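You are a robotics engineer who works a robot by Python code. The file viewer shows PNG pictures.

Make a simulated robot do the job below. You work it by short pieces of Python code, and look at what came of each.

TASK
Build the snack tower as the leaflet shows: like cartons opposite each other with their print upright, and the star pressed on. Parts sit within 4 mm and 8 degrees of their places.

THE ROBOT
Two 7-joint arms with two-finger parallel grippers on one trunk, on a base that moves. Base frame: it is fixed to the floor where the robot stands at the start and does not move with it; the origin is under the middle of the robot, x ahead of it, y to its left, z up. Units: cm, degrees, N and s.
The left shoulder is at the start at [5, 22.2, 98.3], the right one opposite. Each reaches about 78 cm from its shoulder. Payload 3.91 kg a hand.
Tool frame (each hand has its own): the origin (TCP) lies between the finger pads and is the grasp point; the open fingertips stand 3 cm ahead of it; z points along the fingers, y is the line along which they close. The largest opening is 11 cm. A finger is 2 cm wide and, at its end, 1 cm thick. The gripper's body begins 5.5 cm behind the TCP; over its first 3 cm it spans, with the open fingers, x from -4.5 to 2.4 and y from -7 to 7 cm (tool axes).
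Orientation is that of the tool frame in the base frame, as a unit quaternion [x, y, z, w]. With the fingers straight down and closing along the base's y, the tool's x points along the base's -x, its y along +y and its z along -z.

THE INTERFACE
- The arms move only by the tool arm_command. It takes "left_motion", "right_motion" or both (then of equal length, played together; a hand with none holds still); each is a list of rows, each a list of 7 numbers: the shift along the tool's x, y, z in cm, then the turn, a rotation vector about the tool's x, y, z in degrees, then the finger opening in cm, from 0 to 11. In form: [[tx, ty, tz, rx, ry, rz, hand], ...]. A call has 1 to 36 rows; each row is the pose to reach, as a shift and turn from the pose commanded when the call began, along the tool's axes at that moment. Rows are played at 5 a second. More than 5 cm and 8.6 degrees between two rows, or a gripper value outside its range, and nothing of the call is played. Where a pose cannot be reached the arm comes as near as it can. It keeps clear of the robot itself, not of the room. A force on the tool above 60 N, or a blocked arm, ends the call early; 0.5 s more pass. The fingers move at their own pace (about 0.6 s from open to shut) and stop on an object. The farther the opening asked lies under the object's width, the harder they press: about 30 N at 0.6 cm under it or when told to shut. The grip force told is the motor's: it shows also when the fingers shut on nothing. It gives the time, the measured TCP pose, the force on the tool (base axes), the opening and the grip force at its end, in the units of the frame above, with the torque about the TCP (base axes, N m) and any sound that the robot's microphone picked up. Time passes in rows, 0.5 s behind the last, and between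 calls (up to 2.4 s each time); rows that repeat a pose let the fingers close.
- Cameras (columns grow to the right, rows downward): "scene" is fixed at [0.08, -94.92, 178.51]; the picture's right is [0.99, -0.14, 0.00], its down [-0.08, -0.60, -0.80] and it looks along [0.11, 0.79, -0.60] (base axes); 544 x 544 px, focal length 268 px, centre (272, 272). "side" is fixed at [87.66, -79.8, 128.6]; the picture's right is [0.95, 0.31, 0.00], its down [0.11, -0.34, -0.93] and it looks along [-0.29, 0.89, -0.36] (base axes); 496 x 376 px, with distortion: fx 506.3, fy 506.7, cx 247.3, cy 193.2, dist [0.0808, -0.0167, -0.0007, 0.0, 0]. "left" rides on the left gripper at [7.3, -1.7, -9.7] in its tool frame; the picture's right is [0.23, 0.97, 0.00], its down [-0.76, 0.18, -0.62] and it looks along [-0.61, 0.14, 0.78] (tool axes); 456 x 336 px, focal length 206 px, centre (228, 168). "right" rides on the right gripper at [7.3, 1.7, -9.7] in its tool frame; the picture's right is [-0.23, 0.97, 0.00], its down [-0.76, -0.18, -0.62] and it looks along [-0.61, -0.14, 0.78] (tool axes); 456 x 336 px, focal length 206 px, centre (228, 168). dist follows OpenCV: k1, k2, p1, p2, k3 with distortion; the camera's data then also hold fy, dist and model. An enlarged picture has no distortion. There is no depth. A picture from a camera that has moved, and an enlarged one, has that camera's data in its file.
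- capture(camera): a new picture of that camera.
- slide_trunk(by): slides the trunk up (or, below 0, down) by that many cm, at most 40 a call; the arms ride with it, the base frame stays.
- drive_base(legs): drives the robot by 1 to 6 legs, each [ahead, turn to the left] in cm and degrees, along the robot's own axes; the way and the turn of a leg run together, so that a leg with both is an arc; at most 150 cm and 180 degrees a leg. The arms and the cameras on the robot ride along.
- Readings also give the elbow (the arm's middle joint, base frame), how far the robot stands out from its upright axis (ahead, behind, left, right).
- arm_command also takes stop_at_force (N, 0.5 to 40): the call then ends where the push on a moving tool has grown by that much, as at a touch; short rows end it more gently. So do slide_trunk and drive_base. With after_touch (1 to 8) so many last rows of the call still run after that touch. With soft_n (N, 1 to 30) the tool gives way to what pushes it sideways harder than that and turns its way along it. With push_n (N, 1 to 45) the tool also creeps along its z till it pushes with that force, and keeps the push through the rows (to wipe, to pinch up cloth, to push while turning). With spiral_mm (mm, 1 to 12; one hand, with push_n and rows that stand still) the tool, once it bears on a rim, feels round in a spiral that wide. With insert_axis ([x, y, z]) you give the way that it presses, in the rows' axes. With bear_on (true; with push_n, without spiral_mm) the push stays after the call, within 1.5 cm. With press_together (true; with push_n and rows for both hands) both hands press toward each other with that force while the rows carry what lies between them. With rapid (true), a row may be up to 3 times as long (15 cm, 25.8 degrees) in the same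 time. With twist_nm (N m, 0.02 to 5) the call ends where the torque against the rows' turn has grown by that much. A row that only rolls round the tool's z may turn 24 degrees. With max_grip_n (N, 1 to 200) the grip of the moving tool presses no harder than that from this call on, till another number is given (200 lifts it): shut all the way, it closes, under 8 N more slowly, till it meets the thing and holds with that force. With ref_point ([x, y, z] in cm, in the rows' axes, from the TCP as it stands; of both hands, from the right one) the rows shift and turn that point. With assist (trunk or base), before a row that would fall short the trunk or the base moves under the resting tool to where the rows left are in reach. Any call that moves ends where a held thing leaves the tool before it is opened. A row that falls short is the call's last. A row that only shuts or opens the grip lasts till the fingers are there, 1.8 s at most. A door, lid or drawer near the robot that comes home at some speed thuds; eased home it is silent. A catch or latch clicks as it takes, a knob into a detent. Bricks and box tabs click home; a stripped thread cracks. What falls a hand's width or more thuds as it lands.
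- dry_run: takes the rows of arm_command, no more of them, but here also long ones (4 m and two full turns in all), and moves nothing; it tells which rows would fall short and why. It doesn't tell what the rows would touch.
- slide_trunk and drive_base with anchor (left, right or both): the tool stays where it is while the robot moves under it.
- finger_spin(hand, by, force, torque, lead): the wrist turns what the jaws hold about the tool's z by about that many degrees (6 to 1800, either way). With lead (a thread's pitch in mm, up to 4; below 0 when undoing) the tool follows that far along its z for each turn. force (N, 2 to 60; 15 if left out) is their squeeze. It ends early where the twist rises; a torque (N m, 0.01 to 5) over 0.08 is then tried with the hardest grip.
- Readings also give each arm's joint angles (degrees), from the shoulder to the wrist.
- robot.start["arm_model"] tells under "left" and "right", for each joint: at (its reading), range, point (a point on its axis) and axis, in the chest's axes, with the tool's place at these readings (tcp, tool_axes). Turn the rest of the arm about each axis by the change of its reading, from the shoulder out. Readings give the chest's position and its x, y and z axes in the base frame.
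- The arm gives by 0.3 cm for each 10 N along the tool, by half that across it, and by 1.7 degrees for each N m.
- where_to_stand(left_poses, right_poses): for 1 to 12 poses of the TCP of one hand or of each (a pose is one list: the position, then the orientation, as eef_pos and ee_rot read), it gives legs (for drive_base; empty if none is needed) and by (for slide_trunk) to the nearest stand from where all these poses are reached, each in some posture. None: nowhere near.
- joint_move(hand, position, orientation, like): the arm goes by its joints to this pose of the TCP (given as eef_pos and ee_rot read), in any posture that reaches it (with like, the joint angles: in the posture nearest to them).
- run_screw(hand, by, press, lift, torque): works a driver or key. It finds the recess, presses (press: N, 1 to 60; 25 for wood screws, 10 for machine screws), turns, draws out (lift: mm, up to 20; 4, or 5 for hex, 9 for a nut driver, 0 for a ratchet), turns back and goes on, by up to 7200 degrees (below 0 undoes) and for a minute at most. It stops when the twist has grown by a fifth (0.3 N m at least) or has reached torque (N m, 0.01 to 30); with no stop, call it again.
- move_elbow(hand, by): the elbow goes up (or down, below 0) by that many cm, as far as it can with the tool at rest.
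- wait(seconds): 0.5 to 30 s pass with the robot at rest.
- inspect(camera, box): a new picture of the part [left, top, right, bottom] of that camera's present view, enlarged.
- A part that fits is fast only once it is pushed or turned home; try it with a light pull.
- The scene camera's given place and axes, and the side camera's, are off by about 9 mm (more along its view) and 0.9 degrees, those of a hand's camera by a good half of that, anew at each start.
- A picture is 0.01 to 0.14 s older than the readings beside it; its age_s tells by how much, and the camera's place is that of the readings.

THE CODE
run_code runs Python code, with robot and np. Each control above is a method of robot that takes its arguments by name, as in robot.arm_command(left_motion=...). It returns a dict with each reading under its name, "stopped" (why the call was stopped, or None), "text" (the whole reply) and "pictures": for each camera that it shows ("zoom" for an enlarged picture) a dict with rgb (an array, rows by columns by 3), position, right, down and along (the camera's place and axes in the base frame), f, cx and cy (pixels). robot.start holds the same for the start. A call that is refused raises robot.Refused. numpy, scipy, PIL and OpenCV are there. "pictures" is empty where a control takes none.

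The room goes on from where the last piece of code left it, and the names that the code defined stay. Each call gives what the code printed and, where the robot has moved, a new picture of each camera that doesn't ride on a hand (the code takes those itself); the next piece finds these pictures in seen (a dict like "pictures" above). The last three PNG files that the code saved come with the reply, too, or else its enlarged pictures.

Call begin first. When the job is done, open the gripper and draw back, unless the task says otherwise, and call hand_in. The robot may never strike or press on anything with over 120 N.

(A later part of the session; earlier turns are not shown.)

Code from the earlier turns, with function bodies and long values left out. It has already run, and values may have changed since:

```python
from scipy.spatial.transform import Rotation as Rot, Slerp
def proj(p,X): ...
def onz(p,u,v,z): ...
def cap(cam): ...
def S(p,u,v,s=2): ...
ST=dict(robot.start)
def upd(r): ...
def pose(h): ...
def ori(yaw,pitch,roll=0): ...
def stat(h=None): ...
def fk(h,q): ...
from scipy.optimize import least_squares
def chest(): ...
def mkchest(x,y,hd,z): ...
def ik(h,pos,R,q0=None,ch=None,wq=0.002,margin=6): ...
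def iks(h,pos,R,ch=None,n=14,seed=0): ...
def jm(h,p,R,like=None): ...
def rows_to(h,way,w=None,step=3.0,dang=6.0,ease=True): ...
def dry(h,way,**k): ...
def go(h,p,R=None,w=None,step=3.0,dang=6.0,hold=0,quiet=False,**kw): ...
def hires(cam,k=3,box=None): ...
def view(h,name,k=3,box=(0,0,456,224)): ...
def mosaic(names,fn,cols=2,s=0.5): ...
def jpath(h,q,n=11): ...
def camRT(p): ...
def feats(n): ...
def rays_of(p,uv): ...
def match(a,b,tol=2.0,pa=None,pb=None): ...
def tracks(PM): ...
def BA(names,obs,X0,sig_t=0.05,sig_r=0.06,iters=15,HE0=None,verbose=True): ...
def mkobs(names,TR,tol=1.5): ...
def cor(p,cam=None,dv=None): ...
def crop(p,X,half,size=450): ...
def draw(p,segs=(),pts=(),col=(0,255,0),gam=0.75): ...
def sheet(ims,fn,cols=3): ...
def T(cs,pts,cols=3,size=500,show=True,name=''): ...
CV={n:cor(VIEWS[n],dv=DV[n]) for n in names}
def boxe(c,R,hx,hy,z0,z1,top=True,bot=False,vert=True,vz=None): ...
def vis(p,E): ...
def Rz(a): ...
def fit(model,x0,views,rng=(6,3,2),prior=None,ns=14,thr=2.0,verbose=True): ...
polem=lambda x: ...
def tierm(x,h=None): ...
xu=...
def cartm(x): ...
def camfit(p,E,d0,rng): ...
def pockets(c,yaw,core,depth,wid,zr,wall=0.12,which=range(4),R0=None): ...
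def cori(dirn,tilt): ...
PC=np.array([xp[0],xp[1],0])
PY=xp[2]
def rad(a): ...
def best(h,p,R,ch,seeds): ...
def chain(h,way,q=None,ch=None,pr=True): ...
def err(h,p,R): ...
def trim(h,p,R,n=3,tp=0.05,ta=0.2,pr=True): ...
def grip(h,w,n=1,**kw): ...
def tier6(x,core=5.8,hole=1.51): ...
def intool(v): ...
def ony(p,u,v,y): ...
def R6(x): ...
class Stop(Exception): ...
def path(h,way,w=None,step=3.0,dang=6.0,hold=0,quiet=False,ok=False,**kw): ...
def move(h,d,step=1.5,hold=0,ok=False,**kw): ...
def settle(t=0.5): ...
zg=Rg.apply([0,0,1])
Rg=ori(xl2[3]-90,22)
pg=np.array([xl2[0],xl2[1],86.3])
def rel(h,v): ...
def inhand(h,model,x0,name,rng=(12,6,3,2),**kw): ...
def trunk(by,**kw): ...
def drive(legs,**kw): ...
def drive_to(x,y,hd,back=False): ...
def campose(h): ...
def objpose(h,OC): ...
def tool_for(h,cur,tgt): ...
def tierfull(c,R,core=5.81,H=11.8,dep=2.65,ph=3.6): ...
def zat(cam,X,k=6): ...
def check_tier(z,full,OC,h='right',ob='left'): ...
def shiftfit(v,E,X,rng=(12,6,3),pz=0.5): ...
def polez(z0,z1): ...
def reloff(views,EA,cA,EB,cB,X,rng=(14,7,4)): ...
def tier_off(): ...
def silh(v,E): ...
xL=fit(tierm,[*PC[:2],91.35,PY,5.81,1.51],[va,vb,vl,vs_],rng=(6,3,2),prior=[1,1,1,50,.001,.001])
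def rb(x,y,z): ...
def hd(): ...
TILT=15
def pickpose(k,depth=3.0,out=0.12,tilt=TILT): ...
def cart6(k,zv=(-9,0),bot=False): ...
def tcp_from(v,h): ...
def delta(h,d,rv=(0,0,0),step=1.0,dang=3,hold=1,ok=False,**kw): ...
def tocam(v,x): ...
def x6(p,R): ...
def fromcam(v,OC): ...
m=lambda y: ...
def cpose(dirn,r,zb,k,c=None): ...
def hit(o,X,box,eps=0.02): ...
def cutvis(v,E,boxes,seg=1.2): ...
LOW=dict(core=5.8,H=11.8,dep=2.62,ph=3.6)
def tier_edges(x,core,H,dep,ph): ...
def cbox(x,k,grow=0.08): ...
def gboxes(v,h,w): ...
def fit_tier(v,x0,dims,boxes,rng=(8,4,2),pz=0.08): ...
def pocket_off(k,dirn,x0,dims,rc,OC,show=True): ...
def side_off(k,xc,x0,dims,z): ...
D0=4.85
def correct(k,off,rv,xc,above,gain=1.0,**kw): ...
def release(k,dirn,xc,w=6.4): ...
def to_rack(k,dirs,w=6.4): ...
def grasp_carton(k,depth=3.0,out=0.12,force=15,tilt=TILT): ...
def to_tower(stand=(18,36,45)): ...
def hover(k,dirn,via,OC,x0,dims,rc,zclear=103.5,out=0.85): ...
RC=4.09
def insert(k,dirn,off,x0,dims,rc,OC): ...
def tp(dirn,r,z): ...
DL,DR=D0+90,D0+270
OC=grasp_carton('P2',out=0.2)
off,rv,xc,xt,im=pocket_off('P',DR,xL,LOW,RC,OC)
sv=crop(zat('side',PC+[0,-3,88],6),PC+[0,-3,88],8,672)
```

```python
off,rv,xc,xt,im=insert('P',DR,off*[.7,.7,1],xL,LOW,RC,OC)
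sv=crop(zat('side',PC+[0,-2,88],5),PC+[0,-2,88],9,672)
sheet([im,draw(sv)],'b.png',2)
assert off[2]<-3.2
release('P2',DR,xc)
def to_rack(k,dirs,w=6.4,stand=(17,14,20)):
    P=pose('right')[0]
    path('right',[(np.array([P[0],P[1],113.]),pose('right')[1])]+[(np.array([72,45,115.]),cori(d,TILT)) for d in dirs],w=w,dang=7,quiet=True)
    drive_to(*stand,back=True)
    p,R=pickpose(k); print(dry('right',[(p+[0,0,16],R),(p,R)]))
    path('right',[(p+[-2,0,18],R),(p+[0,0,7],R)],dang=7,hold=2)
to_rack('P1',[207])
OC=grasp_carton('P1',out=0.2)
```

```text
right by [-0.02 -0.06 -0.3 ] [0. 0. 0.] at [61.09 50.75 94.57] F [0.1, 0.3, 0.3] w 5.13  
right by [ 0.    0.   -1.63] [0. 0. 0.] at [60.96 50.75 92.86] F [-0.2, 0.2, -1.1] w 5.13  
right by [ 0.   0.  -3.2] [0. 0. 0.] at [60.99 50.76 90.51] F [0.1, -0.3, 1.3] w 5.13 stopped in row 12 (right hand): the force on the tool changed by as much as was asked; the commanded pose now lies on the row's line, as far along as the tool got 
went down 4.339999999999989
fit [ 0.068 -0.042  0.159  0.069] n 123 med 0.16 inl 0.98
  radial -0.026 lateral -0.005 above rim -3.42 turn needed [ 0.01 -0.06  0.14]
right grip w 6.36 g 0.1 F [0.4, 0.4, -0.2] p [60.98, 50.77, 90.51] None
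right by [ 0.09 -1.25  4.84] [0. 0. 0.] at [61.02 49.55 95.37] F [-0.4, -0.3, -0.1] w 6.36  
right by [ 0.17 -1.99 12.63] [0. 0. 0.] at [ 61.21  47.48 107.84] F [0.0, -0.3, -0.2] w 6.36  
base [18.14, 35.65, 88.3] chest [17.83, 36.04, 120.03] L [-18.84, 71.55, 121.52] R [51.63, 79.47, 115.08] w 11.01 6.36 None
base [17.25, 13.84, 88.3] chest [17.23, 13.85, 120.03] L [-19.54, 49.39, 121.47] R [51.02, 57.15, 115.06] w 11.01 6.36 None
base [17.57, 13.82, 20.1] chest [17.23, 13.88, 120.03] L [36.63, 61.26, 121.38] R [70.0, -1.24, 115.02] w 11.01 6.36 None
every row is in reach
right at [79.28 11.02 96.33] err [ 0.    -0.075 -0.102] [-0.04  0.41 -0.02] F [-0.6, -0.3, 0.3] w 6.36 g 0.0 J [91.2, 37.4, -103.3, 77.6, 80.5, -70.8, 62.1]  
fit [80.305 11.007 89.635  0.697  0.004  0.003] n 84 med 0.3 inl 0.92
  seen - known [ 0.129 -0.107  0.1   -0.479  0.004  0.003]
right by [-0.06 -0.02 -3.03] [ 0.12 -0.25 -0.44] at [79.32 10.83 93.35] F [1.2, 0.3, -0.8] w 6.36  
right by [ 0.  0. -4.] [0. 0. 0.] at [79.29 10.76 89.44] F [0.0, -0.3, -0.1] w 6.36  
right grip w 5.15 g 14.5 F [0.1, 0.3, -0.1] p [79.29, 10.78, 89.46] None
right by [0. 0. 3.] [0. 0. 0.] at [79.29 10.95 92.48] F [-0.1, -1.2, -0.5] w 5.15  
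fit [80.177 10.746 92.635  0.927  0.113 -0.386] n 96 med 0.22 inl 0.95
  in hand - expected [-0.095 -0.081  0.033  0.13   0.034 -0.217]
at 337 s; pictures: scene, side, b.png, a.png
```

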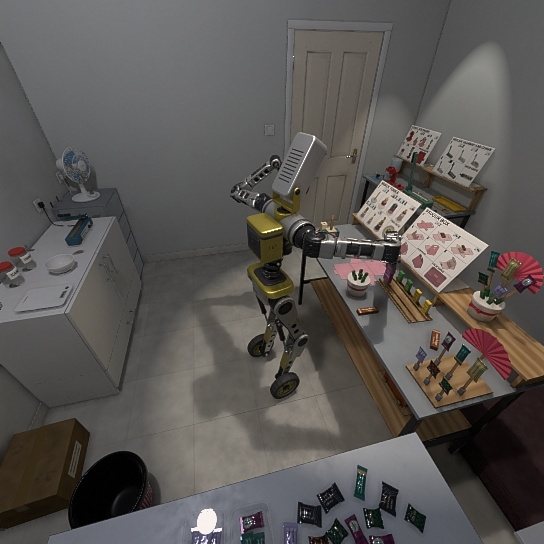

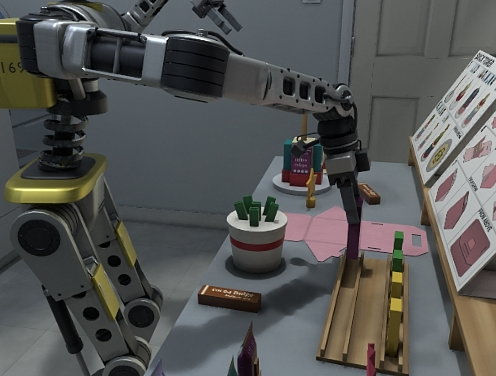

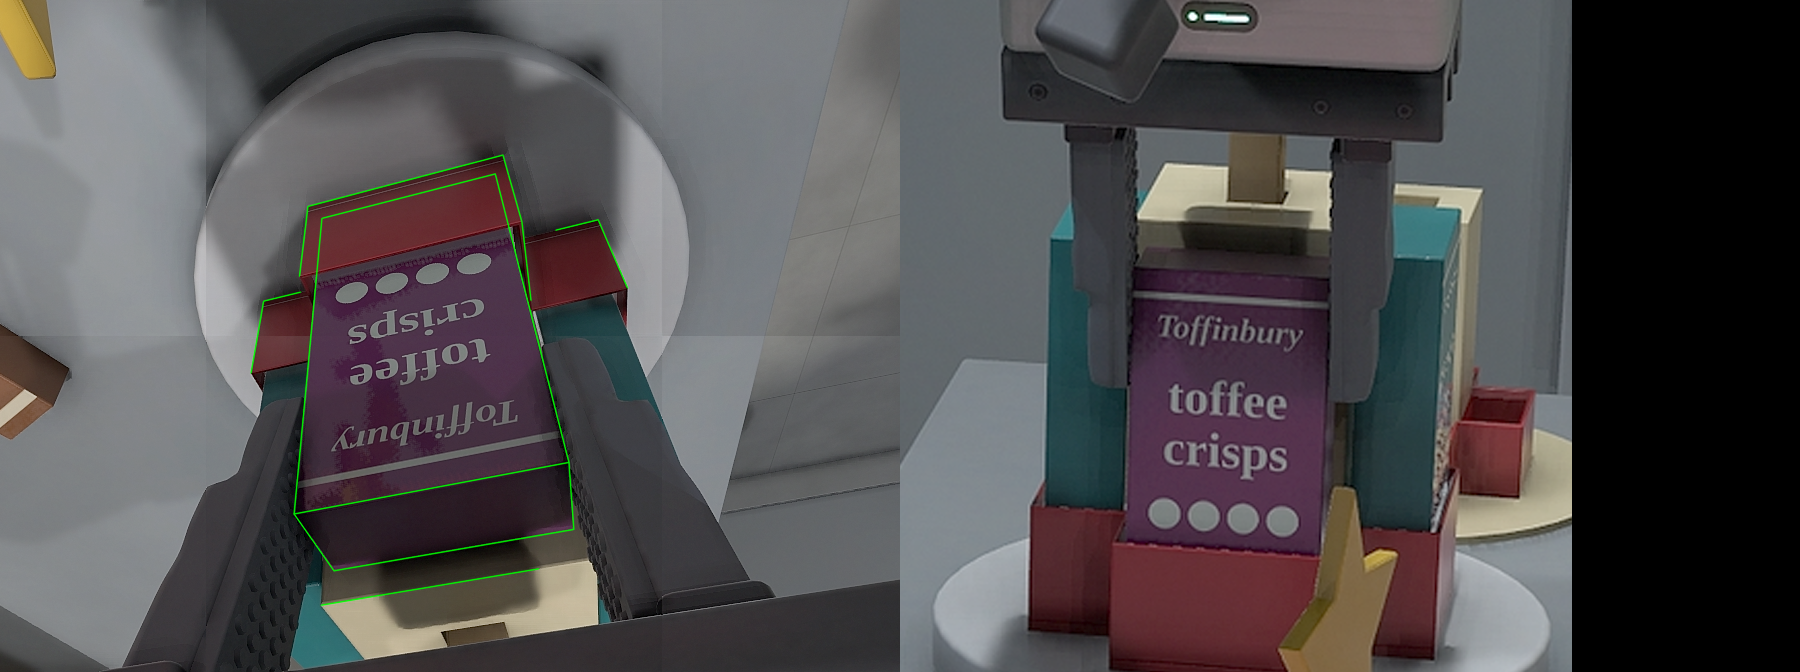

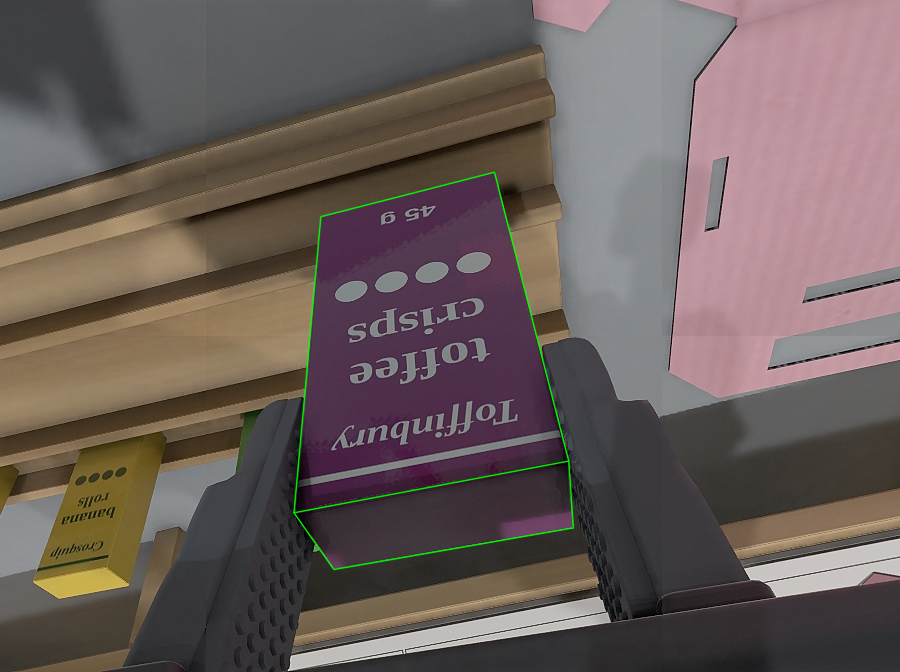

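```python
sc=cor(cap('scene'),'scene')
for nm,uv in [('cabinet foot near',(112,392)),('cabinet foot far',(137,298)),('drawers foot',(143,262)),('wall foot',(210,254)),('wall foot2',(282,247)),('table leg',(300,305))]: print(nm,onz(sc,*uv,0))
print('fan', onz(sc,85,197,90))
```

```text
cabinet foot near [-96.683  13.742   0.   ]
cabinet foot far [-102.965  109.111    0.   ]
drawers foot [-110.951  169.898    0.   ]
wall foot [-36.144 175.709   0.   ]
wall foot2 [ 51.084 178.933   0.   ]
table leg [50.646 77.853  0.   ]
fan [-125.557  140.332   90.   ]
at 337 s; pictures: none, as the robot has not moved
```

```python
to_tower((9,69,14))
cur=objpose('right',OC)
via=[(np.array([62,58,115.]),cori(150,TILT))]
way=via+[tool_for('right',cur,cpose(DL,6.5,103.5,'P')),tool_for('right',cur,cpose(DL,5,84.2,'P')),tool_for('right',cur,cpose(DL,4.15,79.8,'P'))]
print(dry('right',way)); o=chain('right',way)
```

```text
right by [ 0.    0.   11.52] [0. 0. 0.] at [ 79.2   10.83 103.84] F [1.0, -0.4, -1.4] w 5.15  
base [17.38, 14.03, 98.6] chest [17.11, 13.81, 120.08] L [-25.26, 42.45, 121.52] R [43.4, 63.43, 115.62] w 11.01 5.15 None
base [9.39, 68.52, 98.3] chest [9.36, 68.79, 120.05] L [-32.97, 97.56, 121.47] R [36.0, 117.99, 115.6] w 11.01 5.15 None
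base [9.29, 68.6, 14.2] chest [9.36, 68.78, 120.05] L [33.52, 113.72, 121.48] R [61.21, 47.53, 115.78] w 11.01 5.15 None
right p [ 61.21  47.53 115.78] q [ 0.045  0.99  -0.006  0.131] F [-0.4, -0.4, -0.3] w 5.15 g 14.9 J [114.7, 64.5, -94.0, 103.9, 91.8, -97.2, 57.7] elb [39.07, 26.26, 126.21]
base [9.29, 68.6, 14.2] chest [9.36, 68.78, 120.05] out [48.3, 29.3, 57.6, 54.6] stopped None t 353.3
every row is in reach
[113.  44. -96.  96.  92. -99.  95.] 0.0 elb [ 45.  35. 129.] wr [ 58.  60. 133.]
[ 113.   29. -100.   83.  103. -107.  151.] 0.0 elb [ 47.  42. 130.] wr [ 60.  68. 133.]
[  95.   32. -109.   89.   89.  -87.  156.] 0.0 elb [ 49.  41. 122.] wr [ 60.  67. 113.]
[  90.   31. -112.   87.   85.  -82.  156.] 0.0 elb [ 49.  41. 119.] wr [ 60.  66. 109.]
at 353 s; pictures: scene, side
```

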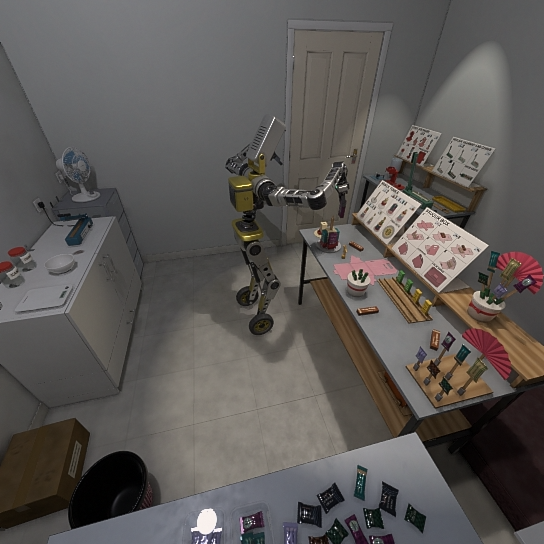

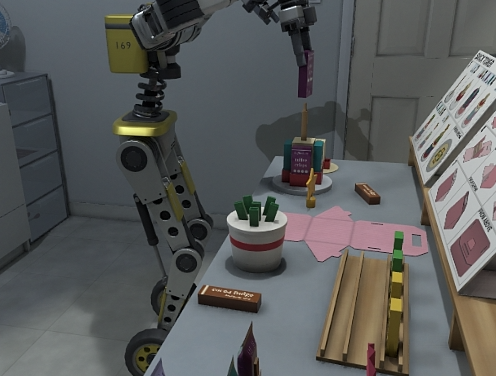

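```python
off,rv,xc,xt,im=hover('P',DL,[(np.array([62,58,115.6]),cori(150,TILT))],OC,xL,LOW,RC,zclear=104.3)
correct('P',off,rv,xc,0.9)
off,rv,xc,xt,im=pocket_off('P',DL,xL,LOW,RC,OC)
sv=crop(zat('side',PC+[0,3,95],4),PC+[0,3,95],14,672)
sheet([im,draw(sv)],'a.png',2)
```

```text
right at [60.04 61.55 95.14] err [-0.262 -0.181  0.104] [-0.23 -0.09 -0.03] F [0.2, 0.6, -0.2] w 5.15 g 14.2 J [99.9, 29.8, -117.0, 89.4, 93.1, -81.9, 156.7]  
fit [-0.123 -0.138 -0.309  0.214] n 125 med 0.48 inl 0.84
  radial 0.855 lateral 0.024 above rim 1.68 turn needed [0.22 0.06 0.21]
right by [ 0.11 -0.89 -0.77] [0.22 0.06 0.21] at [60.17 60.53 94.32] F [0.5, 0.3, 0.1] w 5.15  
fit [-0.102 -0.223  0.123  0.232] n 134 med 0.39 inl 0.73
  radial -0.001 lateral -0.052 above rim 0.42 turn needed [ 0.23 -0.02 -0.3 ]
at 364 s; pictures: scene, side, a.png
```

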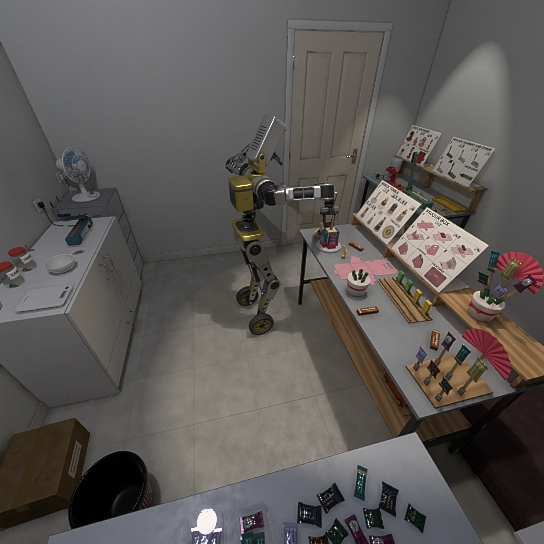

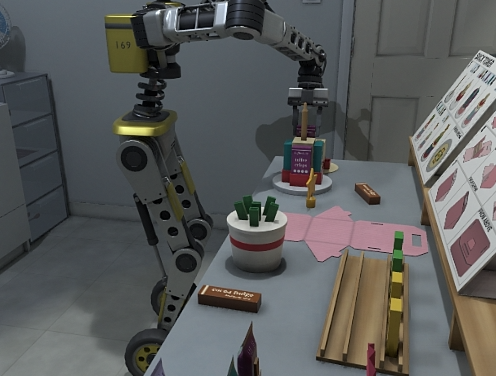

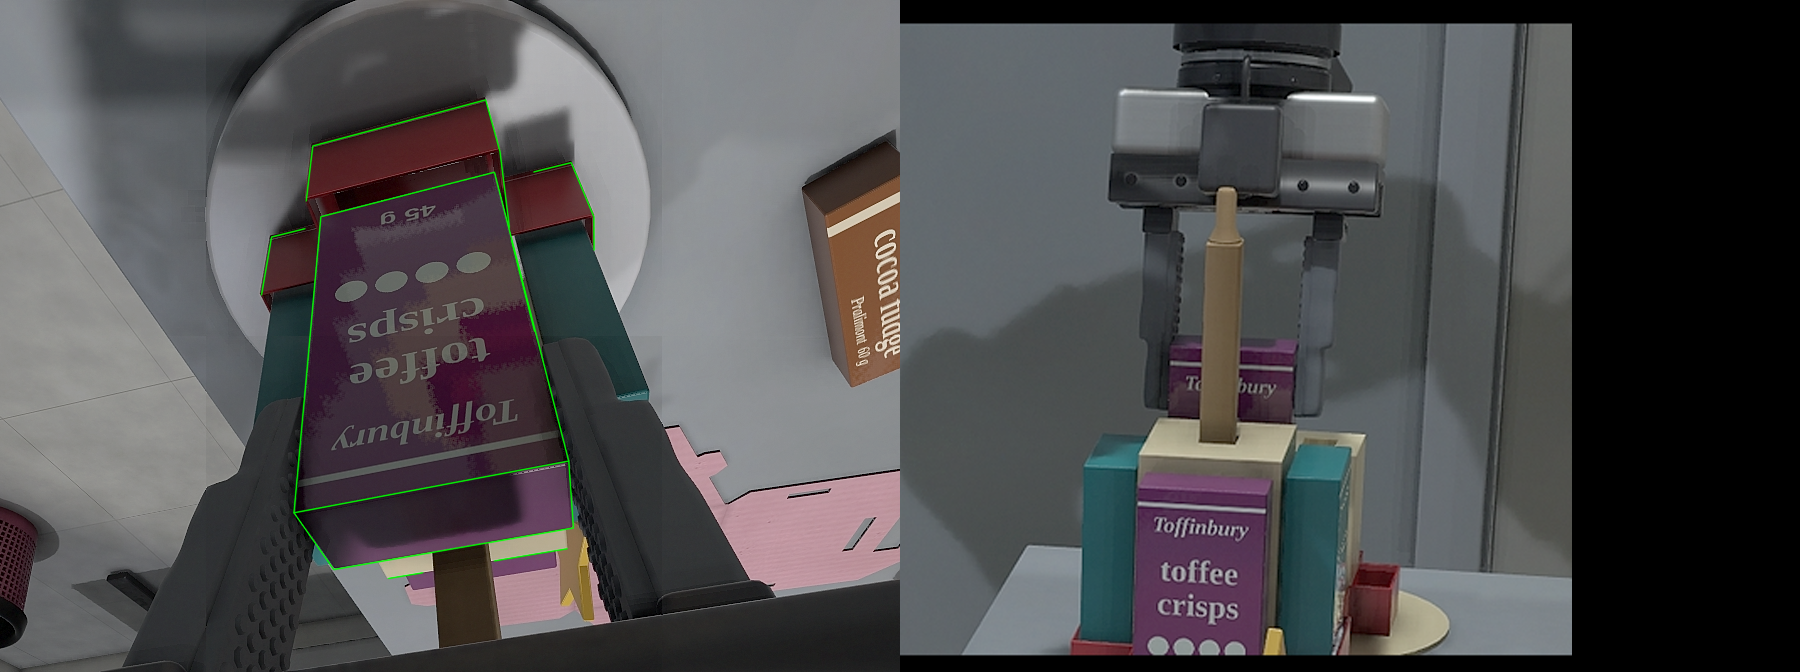

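```python
off,rv,xc,xt,im=insert('P',DL,off,xL,LOW,RC,OC)
sheet([im],'a.png',1)
assert off[2]<-3.2
release('P1',DL,xc)
```

```text
right by [-0.04 -0.   -0.3 ] [0. 0. 0.] at [60.24 60.59 93.83] F [-0.6, 0.2, -0.7] w 5.15  
right by [ 0.    0.   -1.02] [0. 0. 0.] at [60.31 60.62 92.88] F [-0.2, 0.5, -0.3] w 5.15  
right by [ 0.   0.  -3.2] [0. 0. 0.] at [60.3  60.52 90.52] F [0.4, -0.5, 0.9] w 5.15 stopped in row 12 (right hand): the force on the tool changed by as much as was asked; the commanded pose now lies on the row's line, as far along as the tool got 
went down 3.799999999999997
fit [-0.132 -0.062  0.208  0.111] n 100 med 0.12 inl 0.98
  radial -0.091 lateral -0.078 above rim -3.41 turn needed [ 0.28  0.06 -0.34]
right grip w 6.36 g 0.0 F [-0.4, -0.1, 0.3] p [60.31, 60.8, 90.57] None
right by [-0.07  1.29  4.83] [0. 0. 0.] at [60.23 61.84 95.34] F [0.7, 0.3, 0.3] w 6.36  
right by [-0.17  1.99 12.66] [0. 0. 0.] at [ 60.03  63.85 108.  ] F [-0.5, 0.1, -0.7] w 6.36
at 374 s; pictures: scene, side, a.png
```

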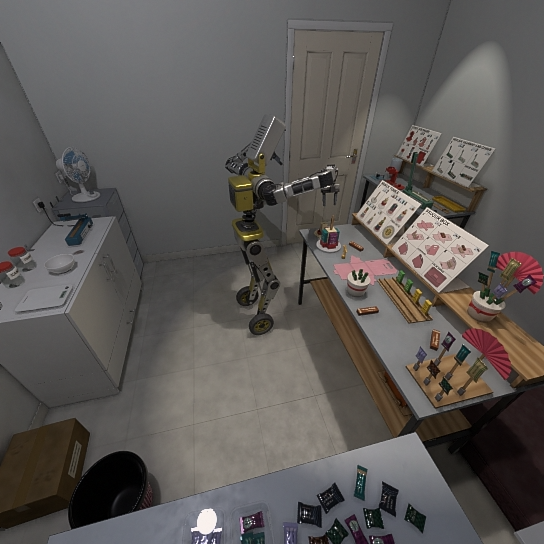

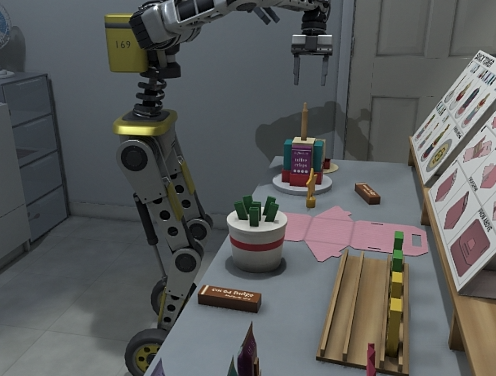

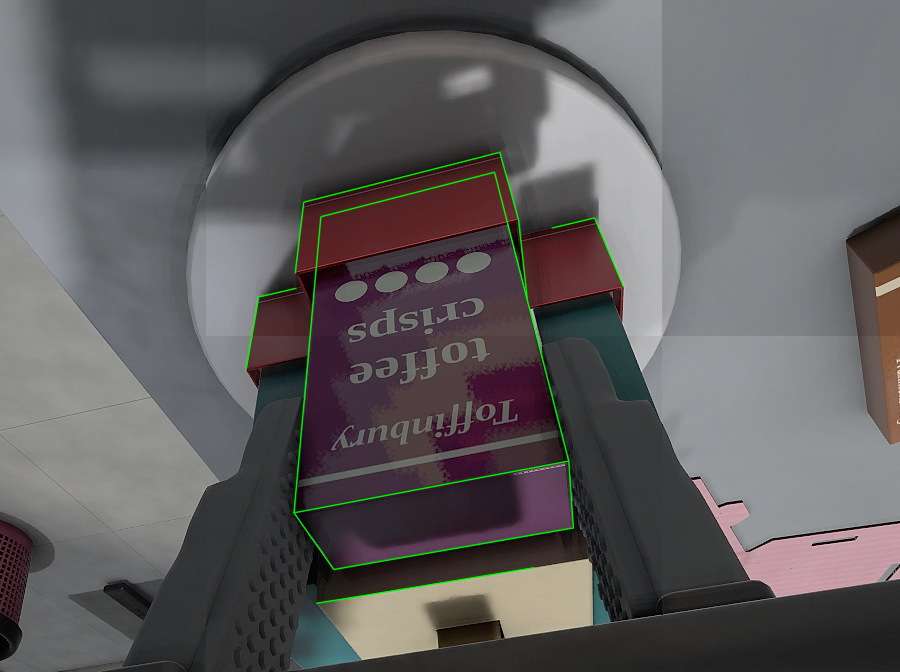

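```python
way=[([60,62,114],cori(DL,TILT)),([58,52,116],cori(180,TILT)),([56,48,116],ori(0,75,90)),([56,48,116],ori(0,55,0)),([56,48,116],ori(0,30,0))]
print(dry('right',way))
path('right',way[:3],dang=7,quiet=True); path('right',way[3:],dang=7,w=7)
Rg=ori(xu[3],22); pg=np.array([xu[0],xu[1],84.0]); zg=Rg.apply([0,0,1])
for st_ in [(4,52,25,108),(2,56,20,106)]:
    print(st_); o=chain('right',[(pg-8*zg+[0,0,10],Rg),(pg-7*zg,Rg),(pg,Rg),(pg+[0,0,27],Rg),(PC+[0,0,110],Rg),(PC+[0,0,97],Rg)],None,mkchest(*st_))
drive_to(3,54,22,back=True); stat()
```

```text
right hand would fall short: row 10, 11, 12, 13, 14, 15 (row 10: joint 3, 7 at its end (1 is at the shoulder); short by 0.1 cm and 127.0 degrees; the last pose is in reach with the trunk moved by -5.0 cm; with assist the robot looks for a place from which the rows are in reach)
right at [ 56.33  48.   116.04] err [0.33 0.   0.04] [0.14 4.72 0.21] F [0.4, 0.0, -0.3] w 6.99 g 0.0 J [119.3, 83.9, -101.1, 143.8, 53.4, -82.1, -105.4]  
Traceback (most recent call last):
  File "code79", line 4, in <module>
    path('right',way[:3],dang=7,quiet=True); path('right',way[3:],dang=7,w=7)
                                             ~~~~^^^^^^^^^^^^^^^^^^^^^^^^^^^^
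  File "code38", line 15, in path
    if bad and not ok: raise Stop(r['stopped'] or 'fell short')
                       ^^^^^^^^^^^^^^^^^^^^^^^^^^^^^^^^^^^^^^^^
Stop: fell short
at 384 s; pictures: scene, side
```

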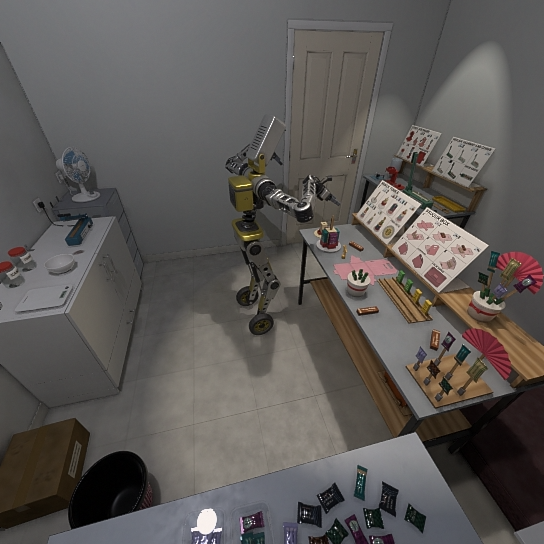

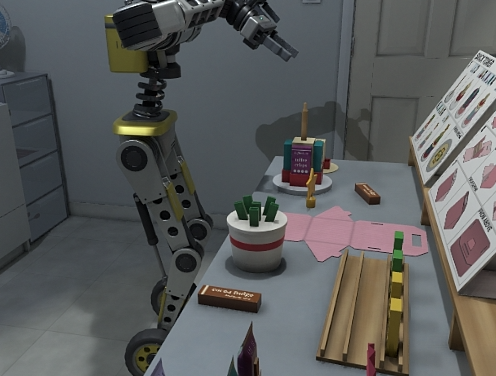

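```python
def safe(h,way,**k):
    t=dry(h,way)
    if not t.startswith('every'): raise Stop(t)
    return path(h,way,**k)
safe('right',[([64,48,116],ori(0,30,0))])
Rg=ori(xu[3],22); pg=np.array([xu[0],xu[1],84.0]); zg=Rg.apply([0,0,1])
for st_ in [(3,54,22,108)]:
    print(st_); o=chain('right',[(pg-8*zg+[0,0,10],Rg),(pg-7*zg,Rg),(pg,Rg),(pg+[0,0,27],Rg),(PC+[0,0,110],Rg),(PC+[0,0,97],Rg)],None,mkchest(*st_))
drive_to(3,54,22,back=True); stat()
```

```text
right at [ 63.78  47.95 116.  ] err [-0.22 -0.05  0.  ] [-0.26 -0.1  -0.02] F [-0.3, 0.2, -0.1] w 6.99 g 0.0 J [113.1, 77.6, -102.7, 130.4, 43.5, -72.4, -106.3]  
(3, 54, 22, 108)
[  95.    7. -103.   95.   29. -100.  -72.] 0.0 elb [ 44.  45. 110.] wr [ 37.  72. 104.]
[  85.    4. -111.   87.   21.  -94.  -65.] 0.0 elb [ 44.  46. 104.] wr [38. 72. 94.]
[  82.    4. -113.   72.   19.  -80.  -68.] 0.0 elb [ 43.  46. 103.] wr [44. 73. 91.]
[107.   8. -95.  79.  39. -89. -92.] 0.0 elb [ 43.  44. 117.] wr [ 44.  73. 118.]
[110.  43. -95. 116.  39. -92. -91.] 0.0 elb [ 43.  26. 116.] wr [ 43.  55. 117.]
[  96.   43. -105.  118.   21.  -89.  -78.] 0.0 elb [ 44.  27. 110.] wr [ 43.  55. 104.]
base [9.41, 68.92, 66.9] chest [9.38, 68.63, 120.19] L [-11.78, 115.29, 121.52] R [58.71, 99.52, 116.05] w 11.01 6.99 None
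base [3.02, 54.52, 66.8] chest [3.28, 54.23, 120.08] L [-18.09, 100.85, 121.5] R [52.53, 85.19, 116.04] w 11.01 6.99 None
base [3.25, 54.5, 22.2] chest [3.21, 54.28, 120.16] L [20.86, 102.47, 121.45] R [60.1, 41.45, 116.04] w 11.01 6.99 None
left p [ 20.86 102.47 121.45] q [ 0.922  0.052  0.384 -0.023] F [-0.4, 0.4, 0.9] w 11.01 g 0.0 J [138.7, 103.6, -95.9, 128.1, -81.9, 85.1, 12.9] elb [-14.29, 102.85, 116.27]
right p [ 60.1   41.45 116.04] q [ 0.864  0.062  0.499 -0.034] F [-0.6, 0.1, -0.7] w 6.99 g 0.0 J [112.8, 77.5, -102.6, 130.4, 43.3, -72.4, -106.1] elb [34.64, 11.94, 122.92]
base [3.25, 54.5, 22.2] chest [3.21, 54.28, 120.16] out [51.8, 29.3, 57.6, 57.2] stopped None t 392.2
at 392 s; pictures: scene, side
```

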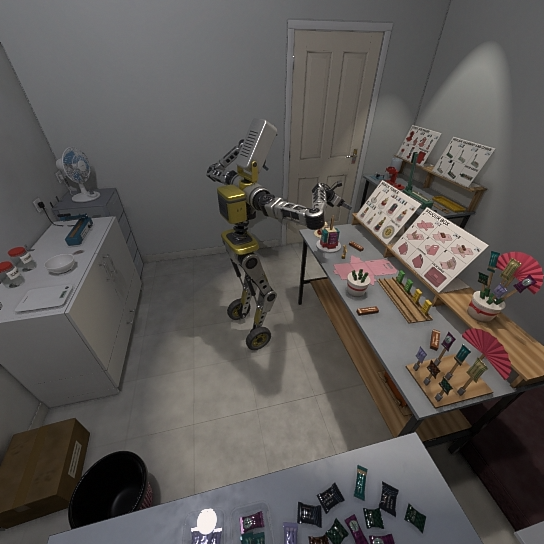

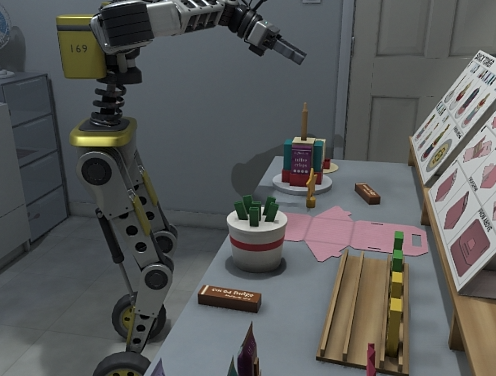

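```python
safe('right',[([56,58,117],ori(3,28)),([55,73,116],Rg)],quiet=True)
trunk(-10)
safe('right',[(pg-8*zg+[0,0,6],Rg),(pg-7*zg,Rg)],step=2,hold=2)
print(ST['right_elbow'])
v=cor(view('right','u1')); x=fit(tierm,xu,[v],rng=(10,5,3,2),prior=[1,1,1,5,.001,.001]); print(x-xu)
sheet([draw(v,vis(v,tierm(x)))],'a.png',1)
```

```text
trunk [3.24, 54.29, 110.3] [-34.4, 13.9] w 11.01 6.99 None
right at [55.18 73.11 86.39] err [-0.107 -0.053 -0.232] [-0.23 -0.31  0.24] F [-0.3, -0.2, 1.0] w 6.99 g 0.1 J [85.8, 2.6, -117.0, 86.4, 23.0, -92.0, -59.7]  
[43.6, 47.58, 107.13]
fit [61.825 73.471 86.755  3.506  3.828  1.522] n 132 med 0.19 inl 0.89
[ 0.058 -0.054  0.04   0.31  -0.     0.023]
at 400 s; pictures: scene, side, a.png
```

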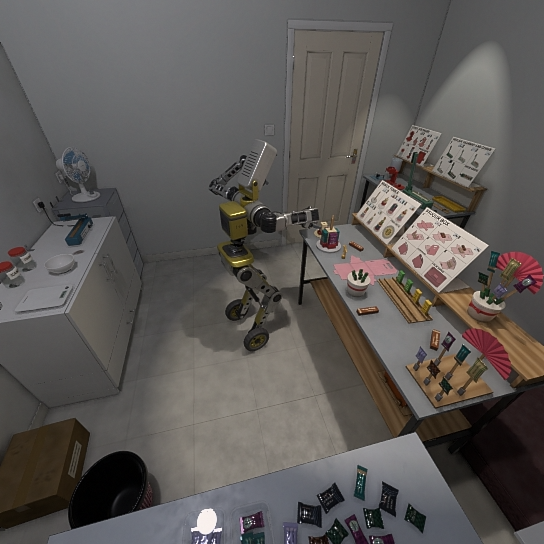

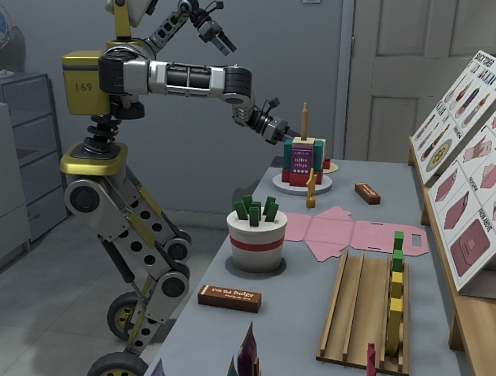

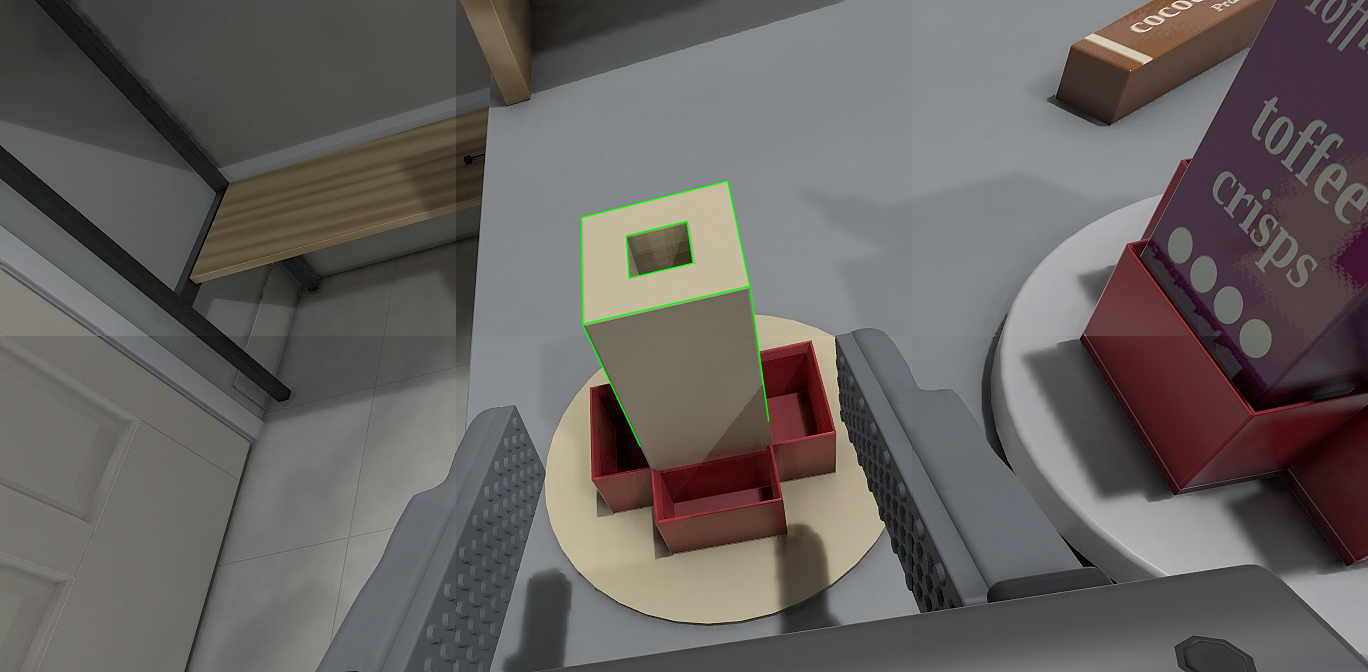

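```python
def circ(c,r,R=None,n=24,a0=0,a1=360):
    R=R or Rot.identity(); P=[np.array(c)+R.apply(r*rad(a)) for a in np.linspace(a0,a1,n+1)]
    return [(P[i],P[i+1],None) for i in range(n)]
def upm(y):
    # depth, width, rim z, floor z, disc radius
    E=pockets([x[0],x[1],0],x[3],3.82,y[0],y[1],x[2]-y[2],which=[1,2,3])
    Rk=Rz(x[3]+180); P=lambda r,t,z:x[:3]+Rk.apply([r,t,z])
    E+=[(P(1.91+y[0],-y[1]/2,-y[3]),P(1.91+y[0],y[1]/2,-y[3]),None)]
    return E+circ(x[:3]-[0,0,y[3]],y[4],n=16,a0=100,a1=260)
c1=crop(v,x[:3]-[0,0,6.5],7,900)
y=np.array([1.9,3.8,6.25,8.45,6.6])
E=upm(y)+pockets([x[0],x[1],0],x[3],3.82,y[0]-.12,y[1]-.24,x[2]-y[2],which=[1,2,3])
c2=crop(CV['p4'],x[:3]-[0,0,6.5],7,900)
sheet([draw(c1,vis(c1,E)),draw(c2,vis(c2,E))],'a.png',2)
P,Q=tcp_from(v,'right'); Rg=ori(x[3],22); pg=np.array([x[0],x[1],x[2]-2.7])
delta('right',pg-P,np.degrees((Rg*Q.inv()).as_rotvec()),step=0.8,hold=2,stop_at_force=4)
grip('right',0,6,max_grip_n=25)
delta('right',[0,0,1.5],step=0.5,hold=2)
up6=lambda z: tier6(z,3.82,1.51)
xh,v=inhand('right',up6,np.r_[x[:2],x[2]+1.5,x[3],0,0],'u2'); UPC=tocam(v,xh)
sheet([draw(v,vis(v,up6(xh)))],'b.png',1)
```

```text
right by [ 6.54  0.35 -2.47] [0.26 0.13 0.09] at [61.86 73.4  83.95] F [0.0, 0.5, 0.1] w 6.99  
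right grip w 3.76 g 22.7 F [1.1, -0.3, -0.1] p [61.91, 73.4, 83.96] None
right by [0.  0.  1.5] [0. 0. 0.] at [61.98 73.41 85.57] F [-0.3, 0.9, -0.8] w 3.76  
fit [61.555 73.476 88.513  5.639  2.184  1.998] n 98 med 0.4 inl 0.77
  in camera [-0.48  -1.435  8.866] [  97.286 -115.34    22.988]
at 406 s; pictures: scene, side, a.png, b.png
```

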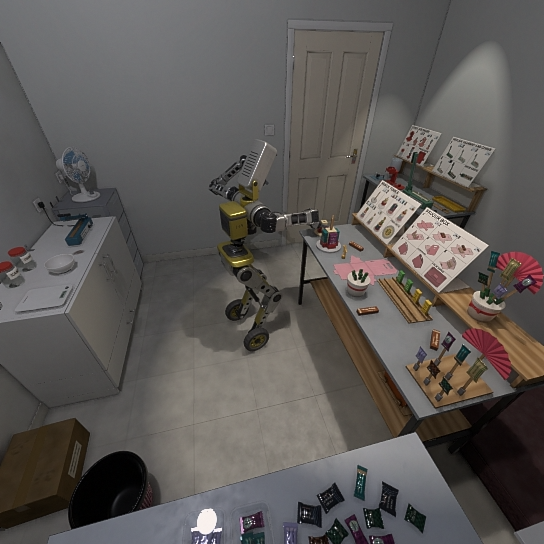

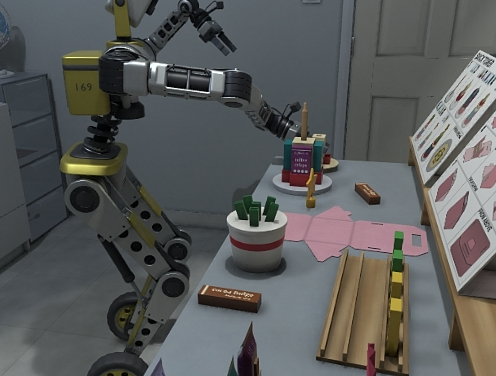

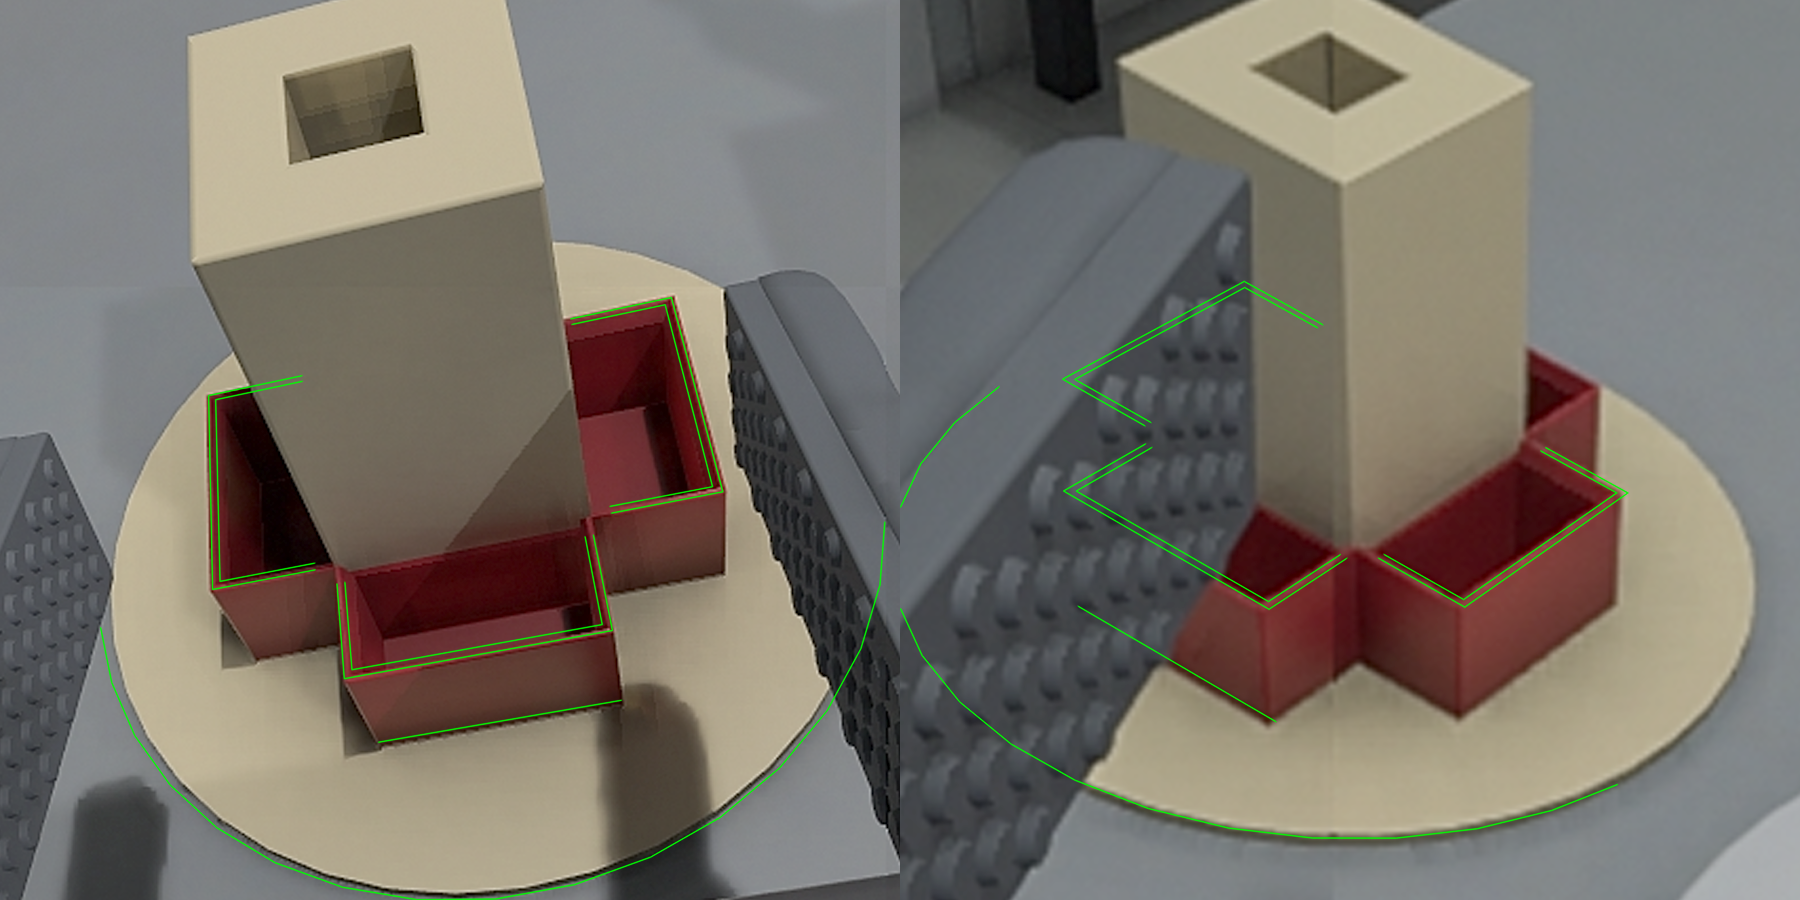

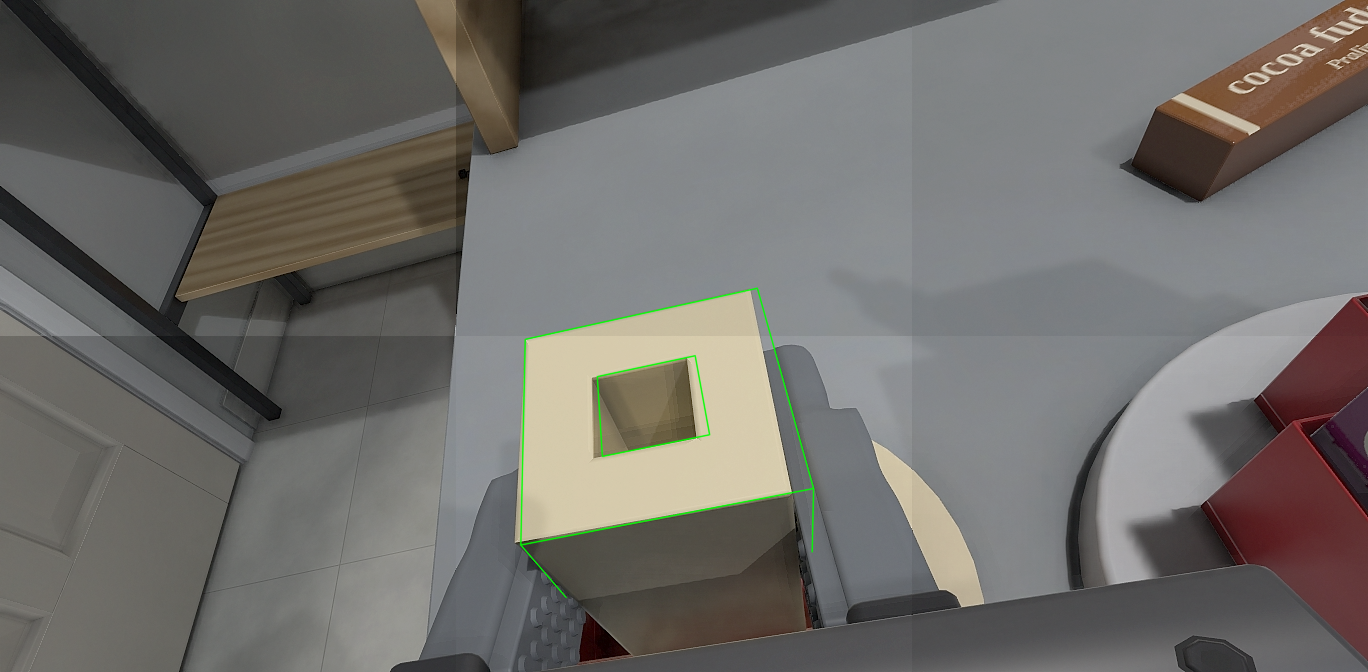

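```python
def corners_fit(v,x0,loc,uv):
    f=lambda z:(proj(v,z[:3]+R6(z).apply(loc))-np.array(uv)).ravel()
    return least_squares(f,x0).x
loc=np.array([[1.91,1.91,0],[1.91,-1.91,0],[-1.91,-1.91,0],[-1.91,1.91,0]])
x1=corners_fit(v,np.r_[x[:2],x[2]+1.5,x[3],0,0],loc,[(526,340),(751,290),(791,493),(516,543)]); print(x1)
xh=fit(up6,x1,[v],rng=(4,3,2)); UPC=tocam(v,xh)
P,Q=tcp_from(v,'right'); print('in tool',Q.inv().apply(xh[:3]-P))
sheet([draw(v,vis(v,up6(xh)))[:,250:1150]],'b.png',1)
delta('right',[0,0,4],step=0.8,hold=1)
xh2,v=inhand('right',up6,fromcam(cor(cap('right'),'right'),UPC),'u3',rng=(4,3,2)); print(UPC[0])
```

```text
[61.747 73.68  88.252  3.276 -0.101 -0.195]
fit [61.726 73.674 88.285  3.335  0.121 -0.11 ] n 139 med 0.23 inl 0.96
in tool [ 2.494 -0.076 -1.17 ]
right by [0. 0. 4.] [0. 0. 0.] at [61.85 73.4  89.54] F [-0.3, -0.4, -0.3] w 3.76  
fit [61.814 73.507 92.158  3.233 -0.012 -0.066] n 139 med 0.24 inl 0.99
  in camera [-0.633 -1.451  9.176] [  99.069 -114.26    18.319]
[-0.633 -1.451  9.177]
at 408 s; pictures: scene, side, b.png
```

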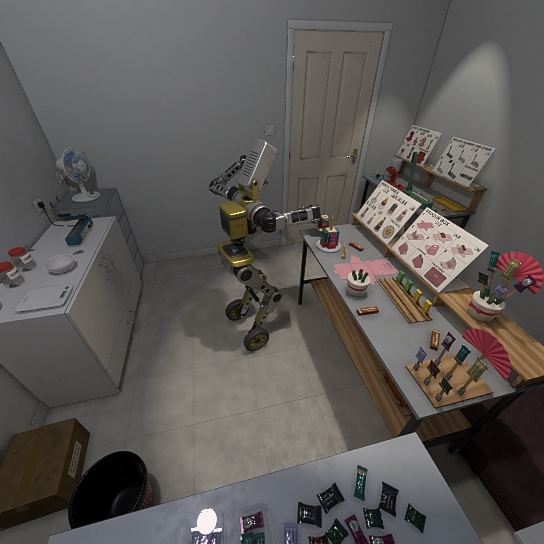

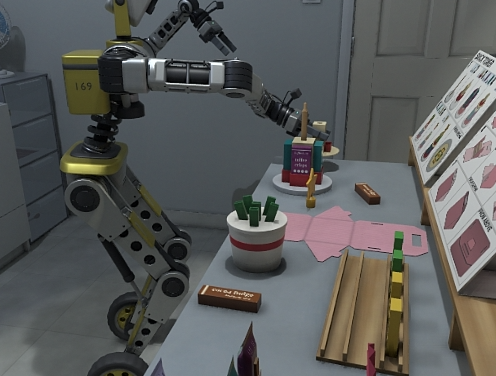

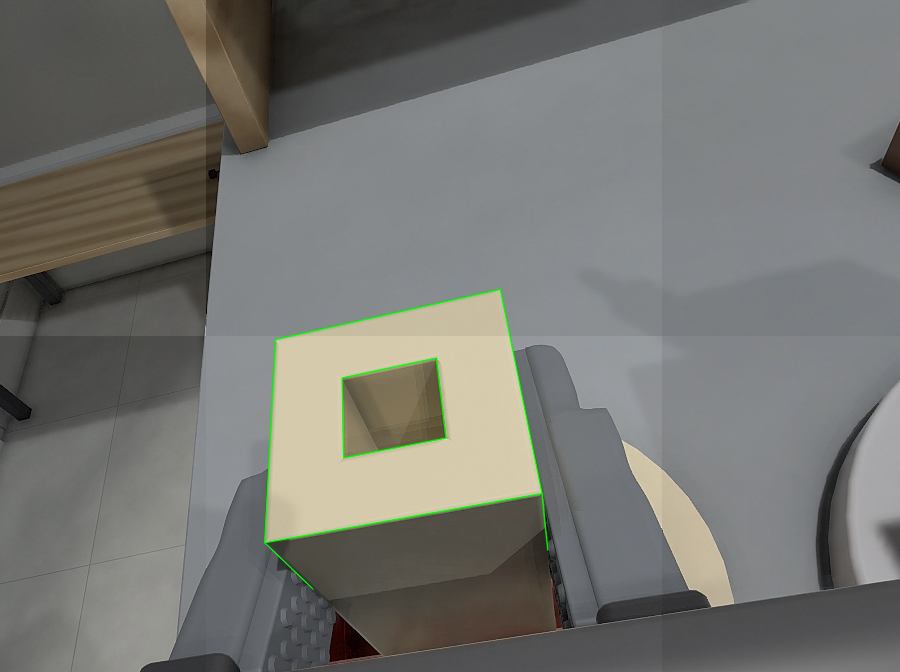

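```python
HU=8.72
delta('right',[0,0,21],step=1.2,hold=0)
cur=objpose('right',UPC); print(cur[0])
tgt=(PC+[0,0,101.8+2.8+HU],Rz(PY+0.2))
safe('right',[tool_for('right',cur,tgt)],step=1.5,hold=2)
way=[([26,96,106],ori(0,25)),([30,84,101],ori(-10,0)),([32,77,96],ori(-18,-22))]
print(dry('left',way)); o=chain('left',way)
```

```text
right by [ 0.  0. 21.] [0. 0. 0.] at [ 61.95  73.29 110.7 ] F [-0.4, 0.1, -0.4] w 3.76  
[ 61.686  73.24  113.369]
right at [ 60.84  55.91 110.63] err [ 0.032  0.053 -0.02 ] [0.23 0.29 0.21] F [-0.6, -0.6, -0.1] w 3.76 g 23.2 J [115.2, 44.2, -104.1, 117.7, 39.5, -85.8, -86.7]  
left hand would fall short: row 1, 2, 3, 4 (row 1: joint 4 at its end (1 is at the shoulder); short by 0.6 cm and 1.0 degrees; another posture of the arm reaches the last pose; with assist the robot looks for a place from which the rows are in reach)
[ 149.  116. -124.  141.  -97.   57.   10.] 1.35 elb [-15. 100. 100.] wr [  9.  98. 114.]
[ 109.   87. -144.  141.  -77.  -34.  -37.] 3.95 elb [ -8. 106. 110.] wr [14. 91. 98.]
[  76.   55. -133.  133.  -87.  -74.  -48.] 0.0 elb [  7. 105. 104.] wr [15. 82. 89.]
at 415 s; pictures: scene, side
```

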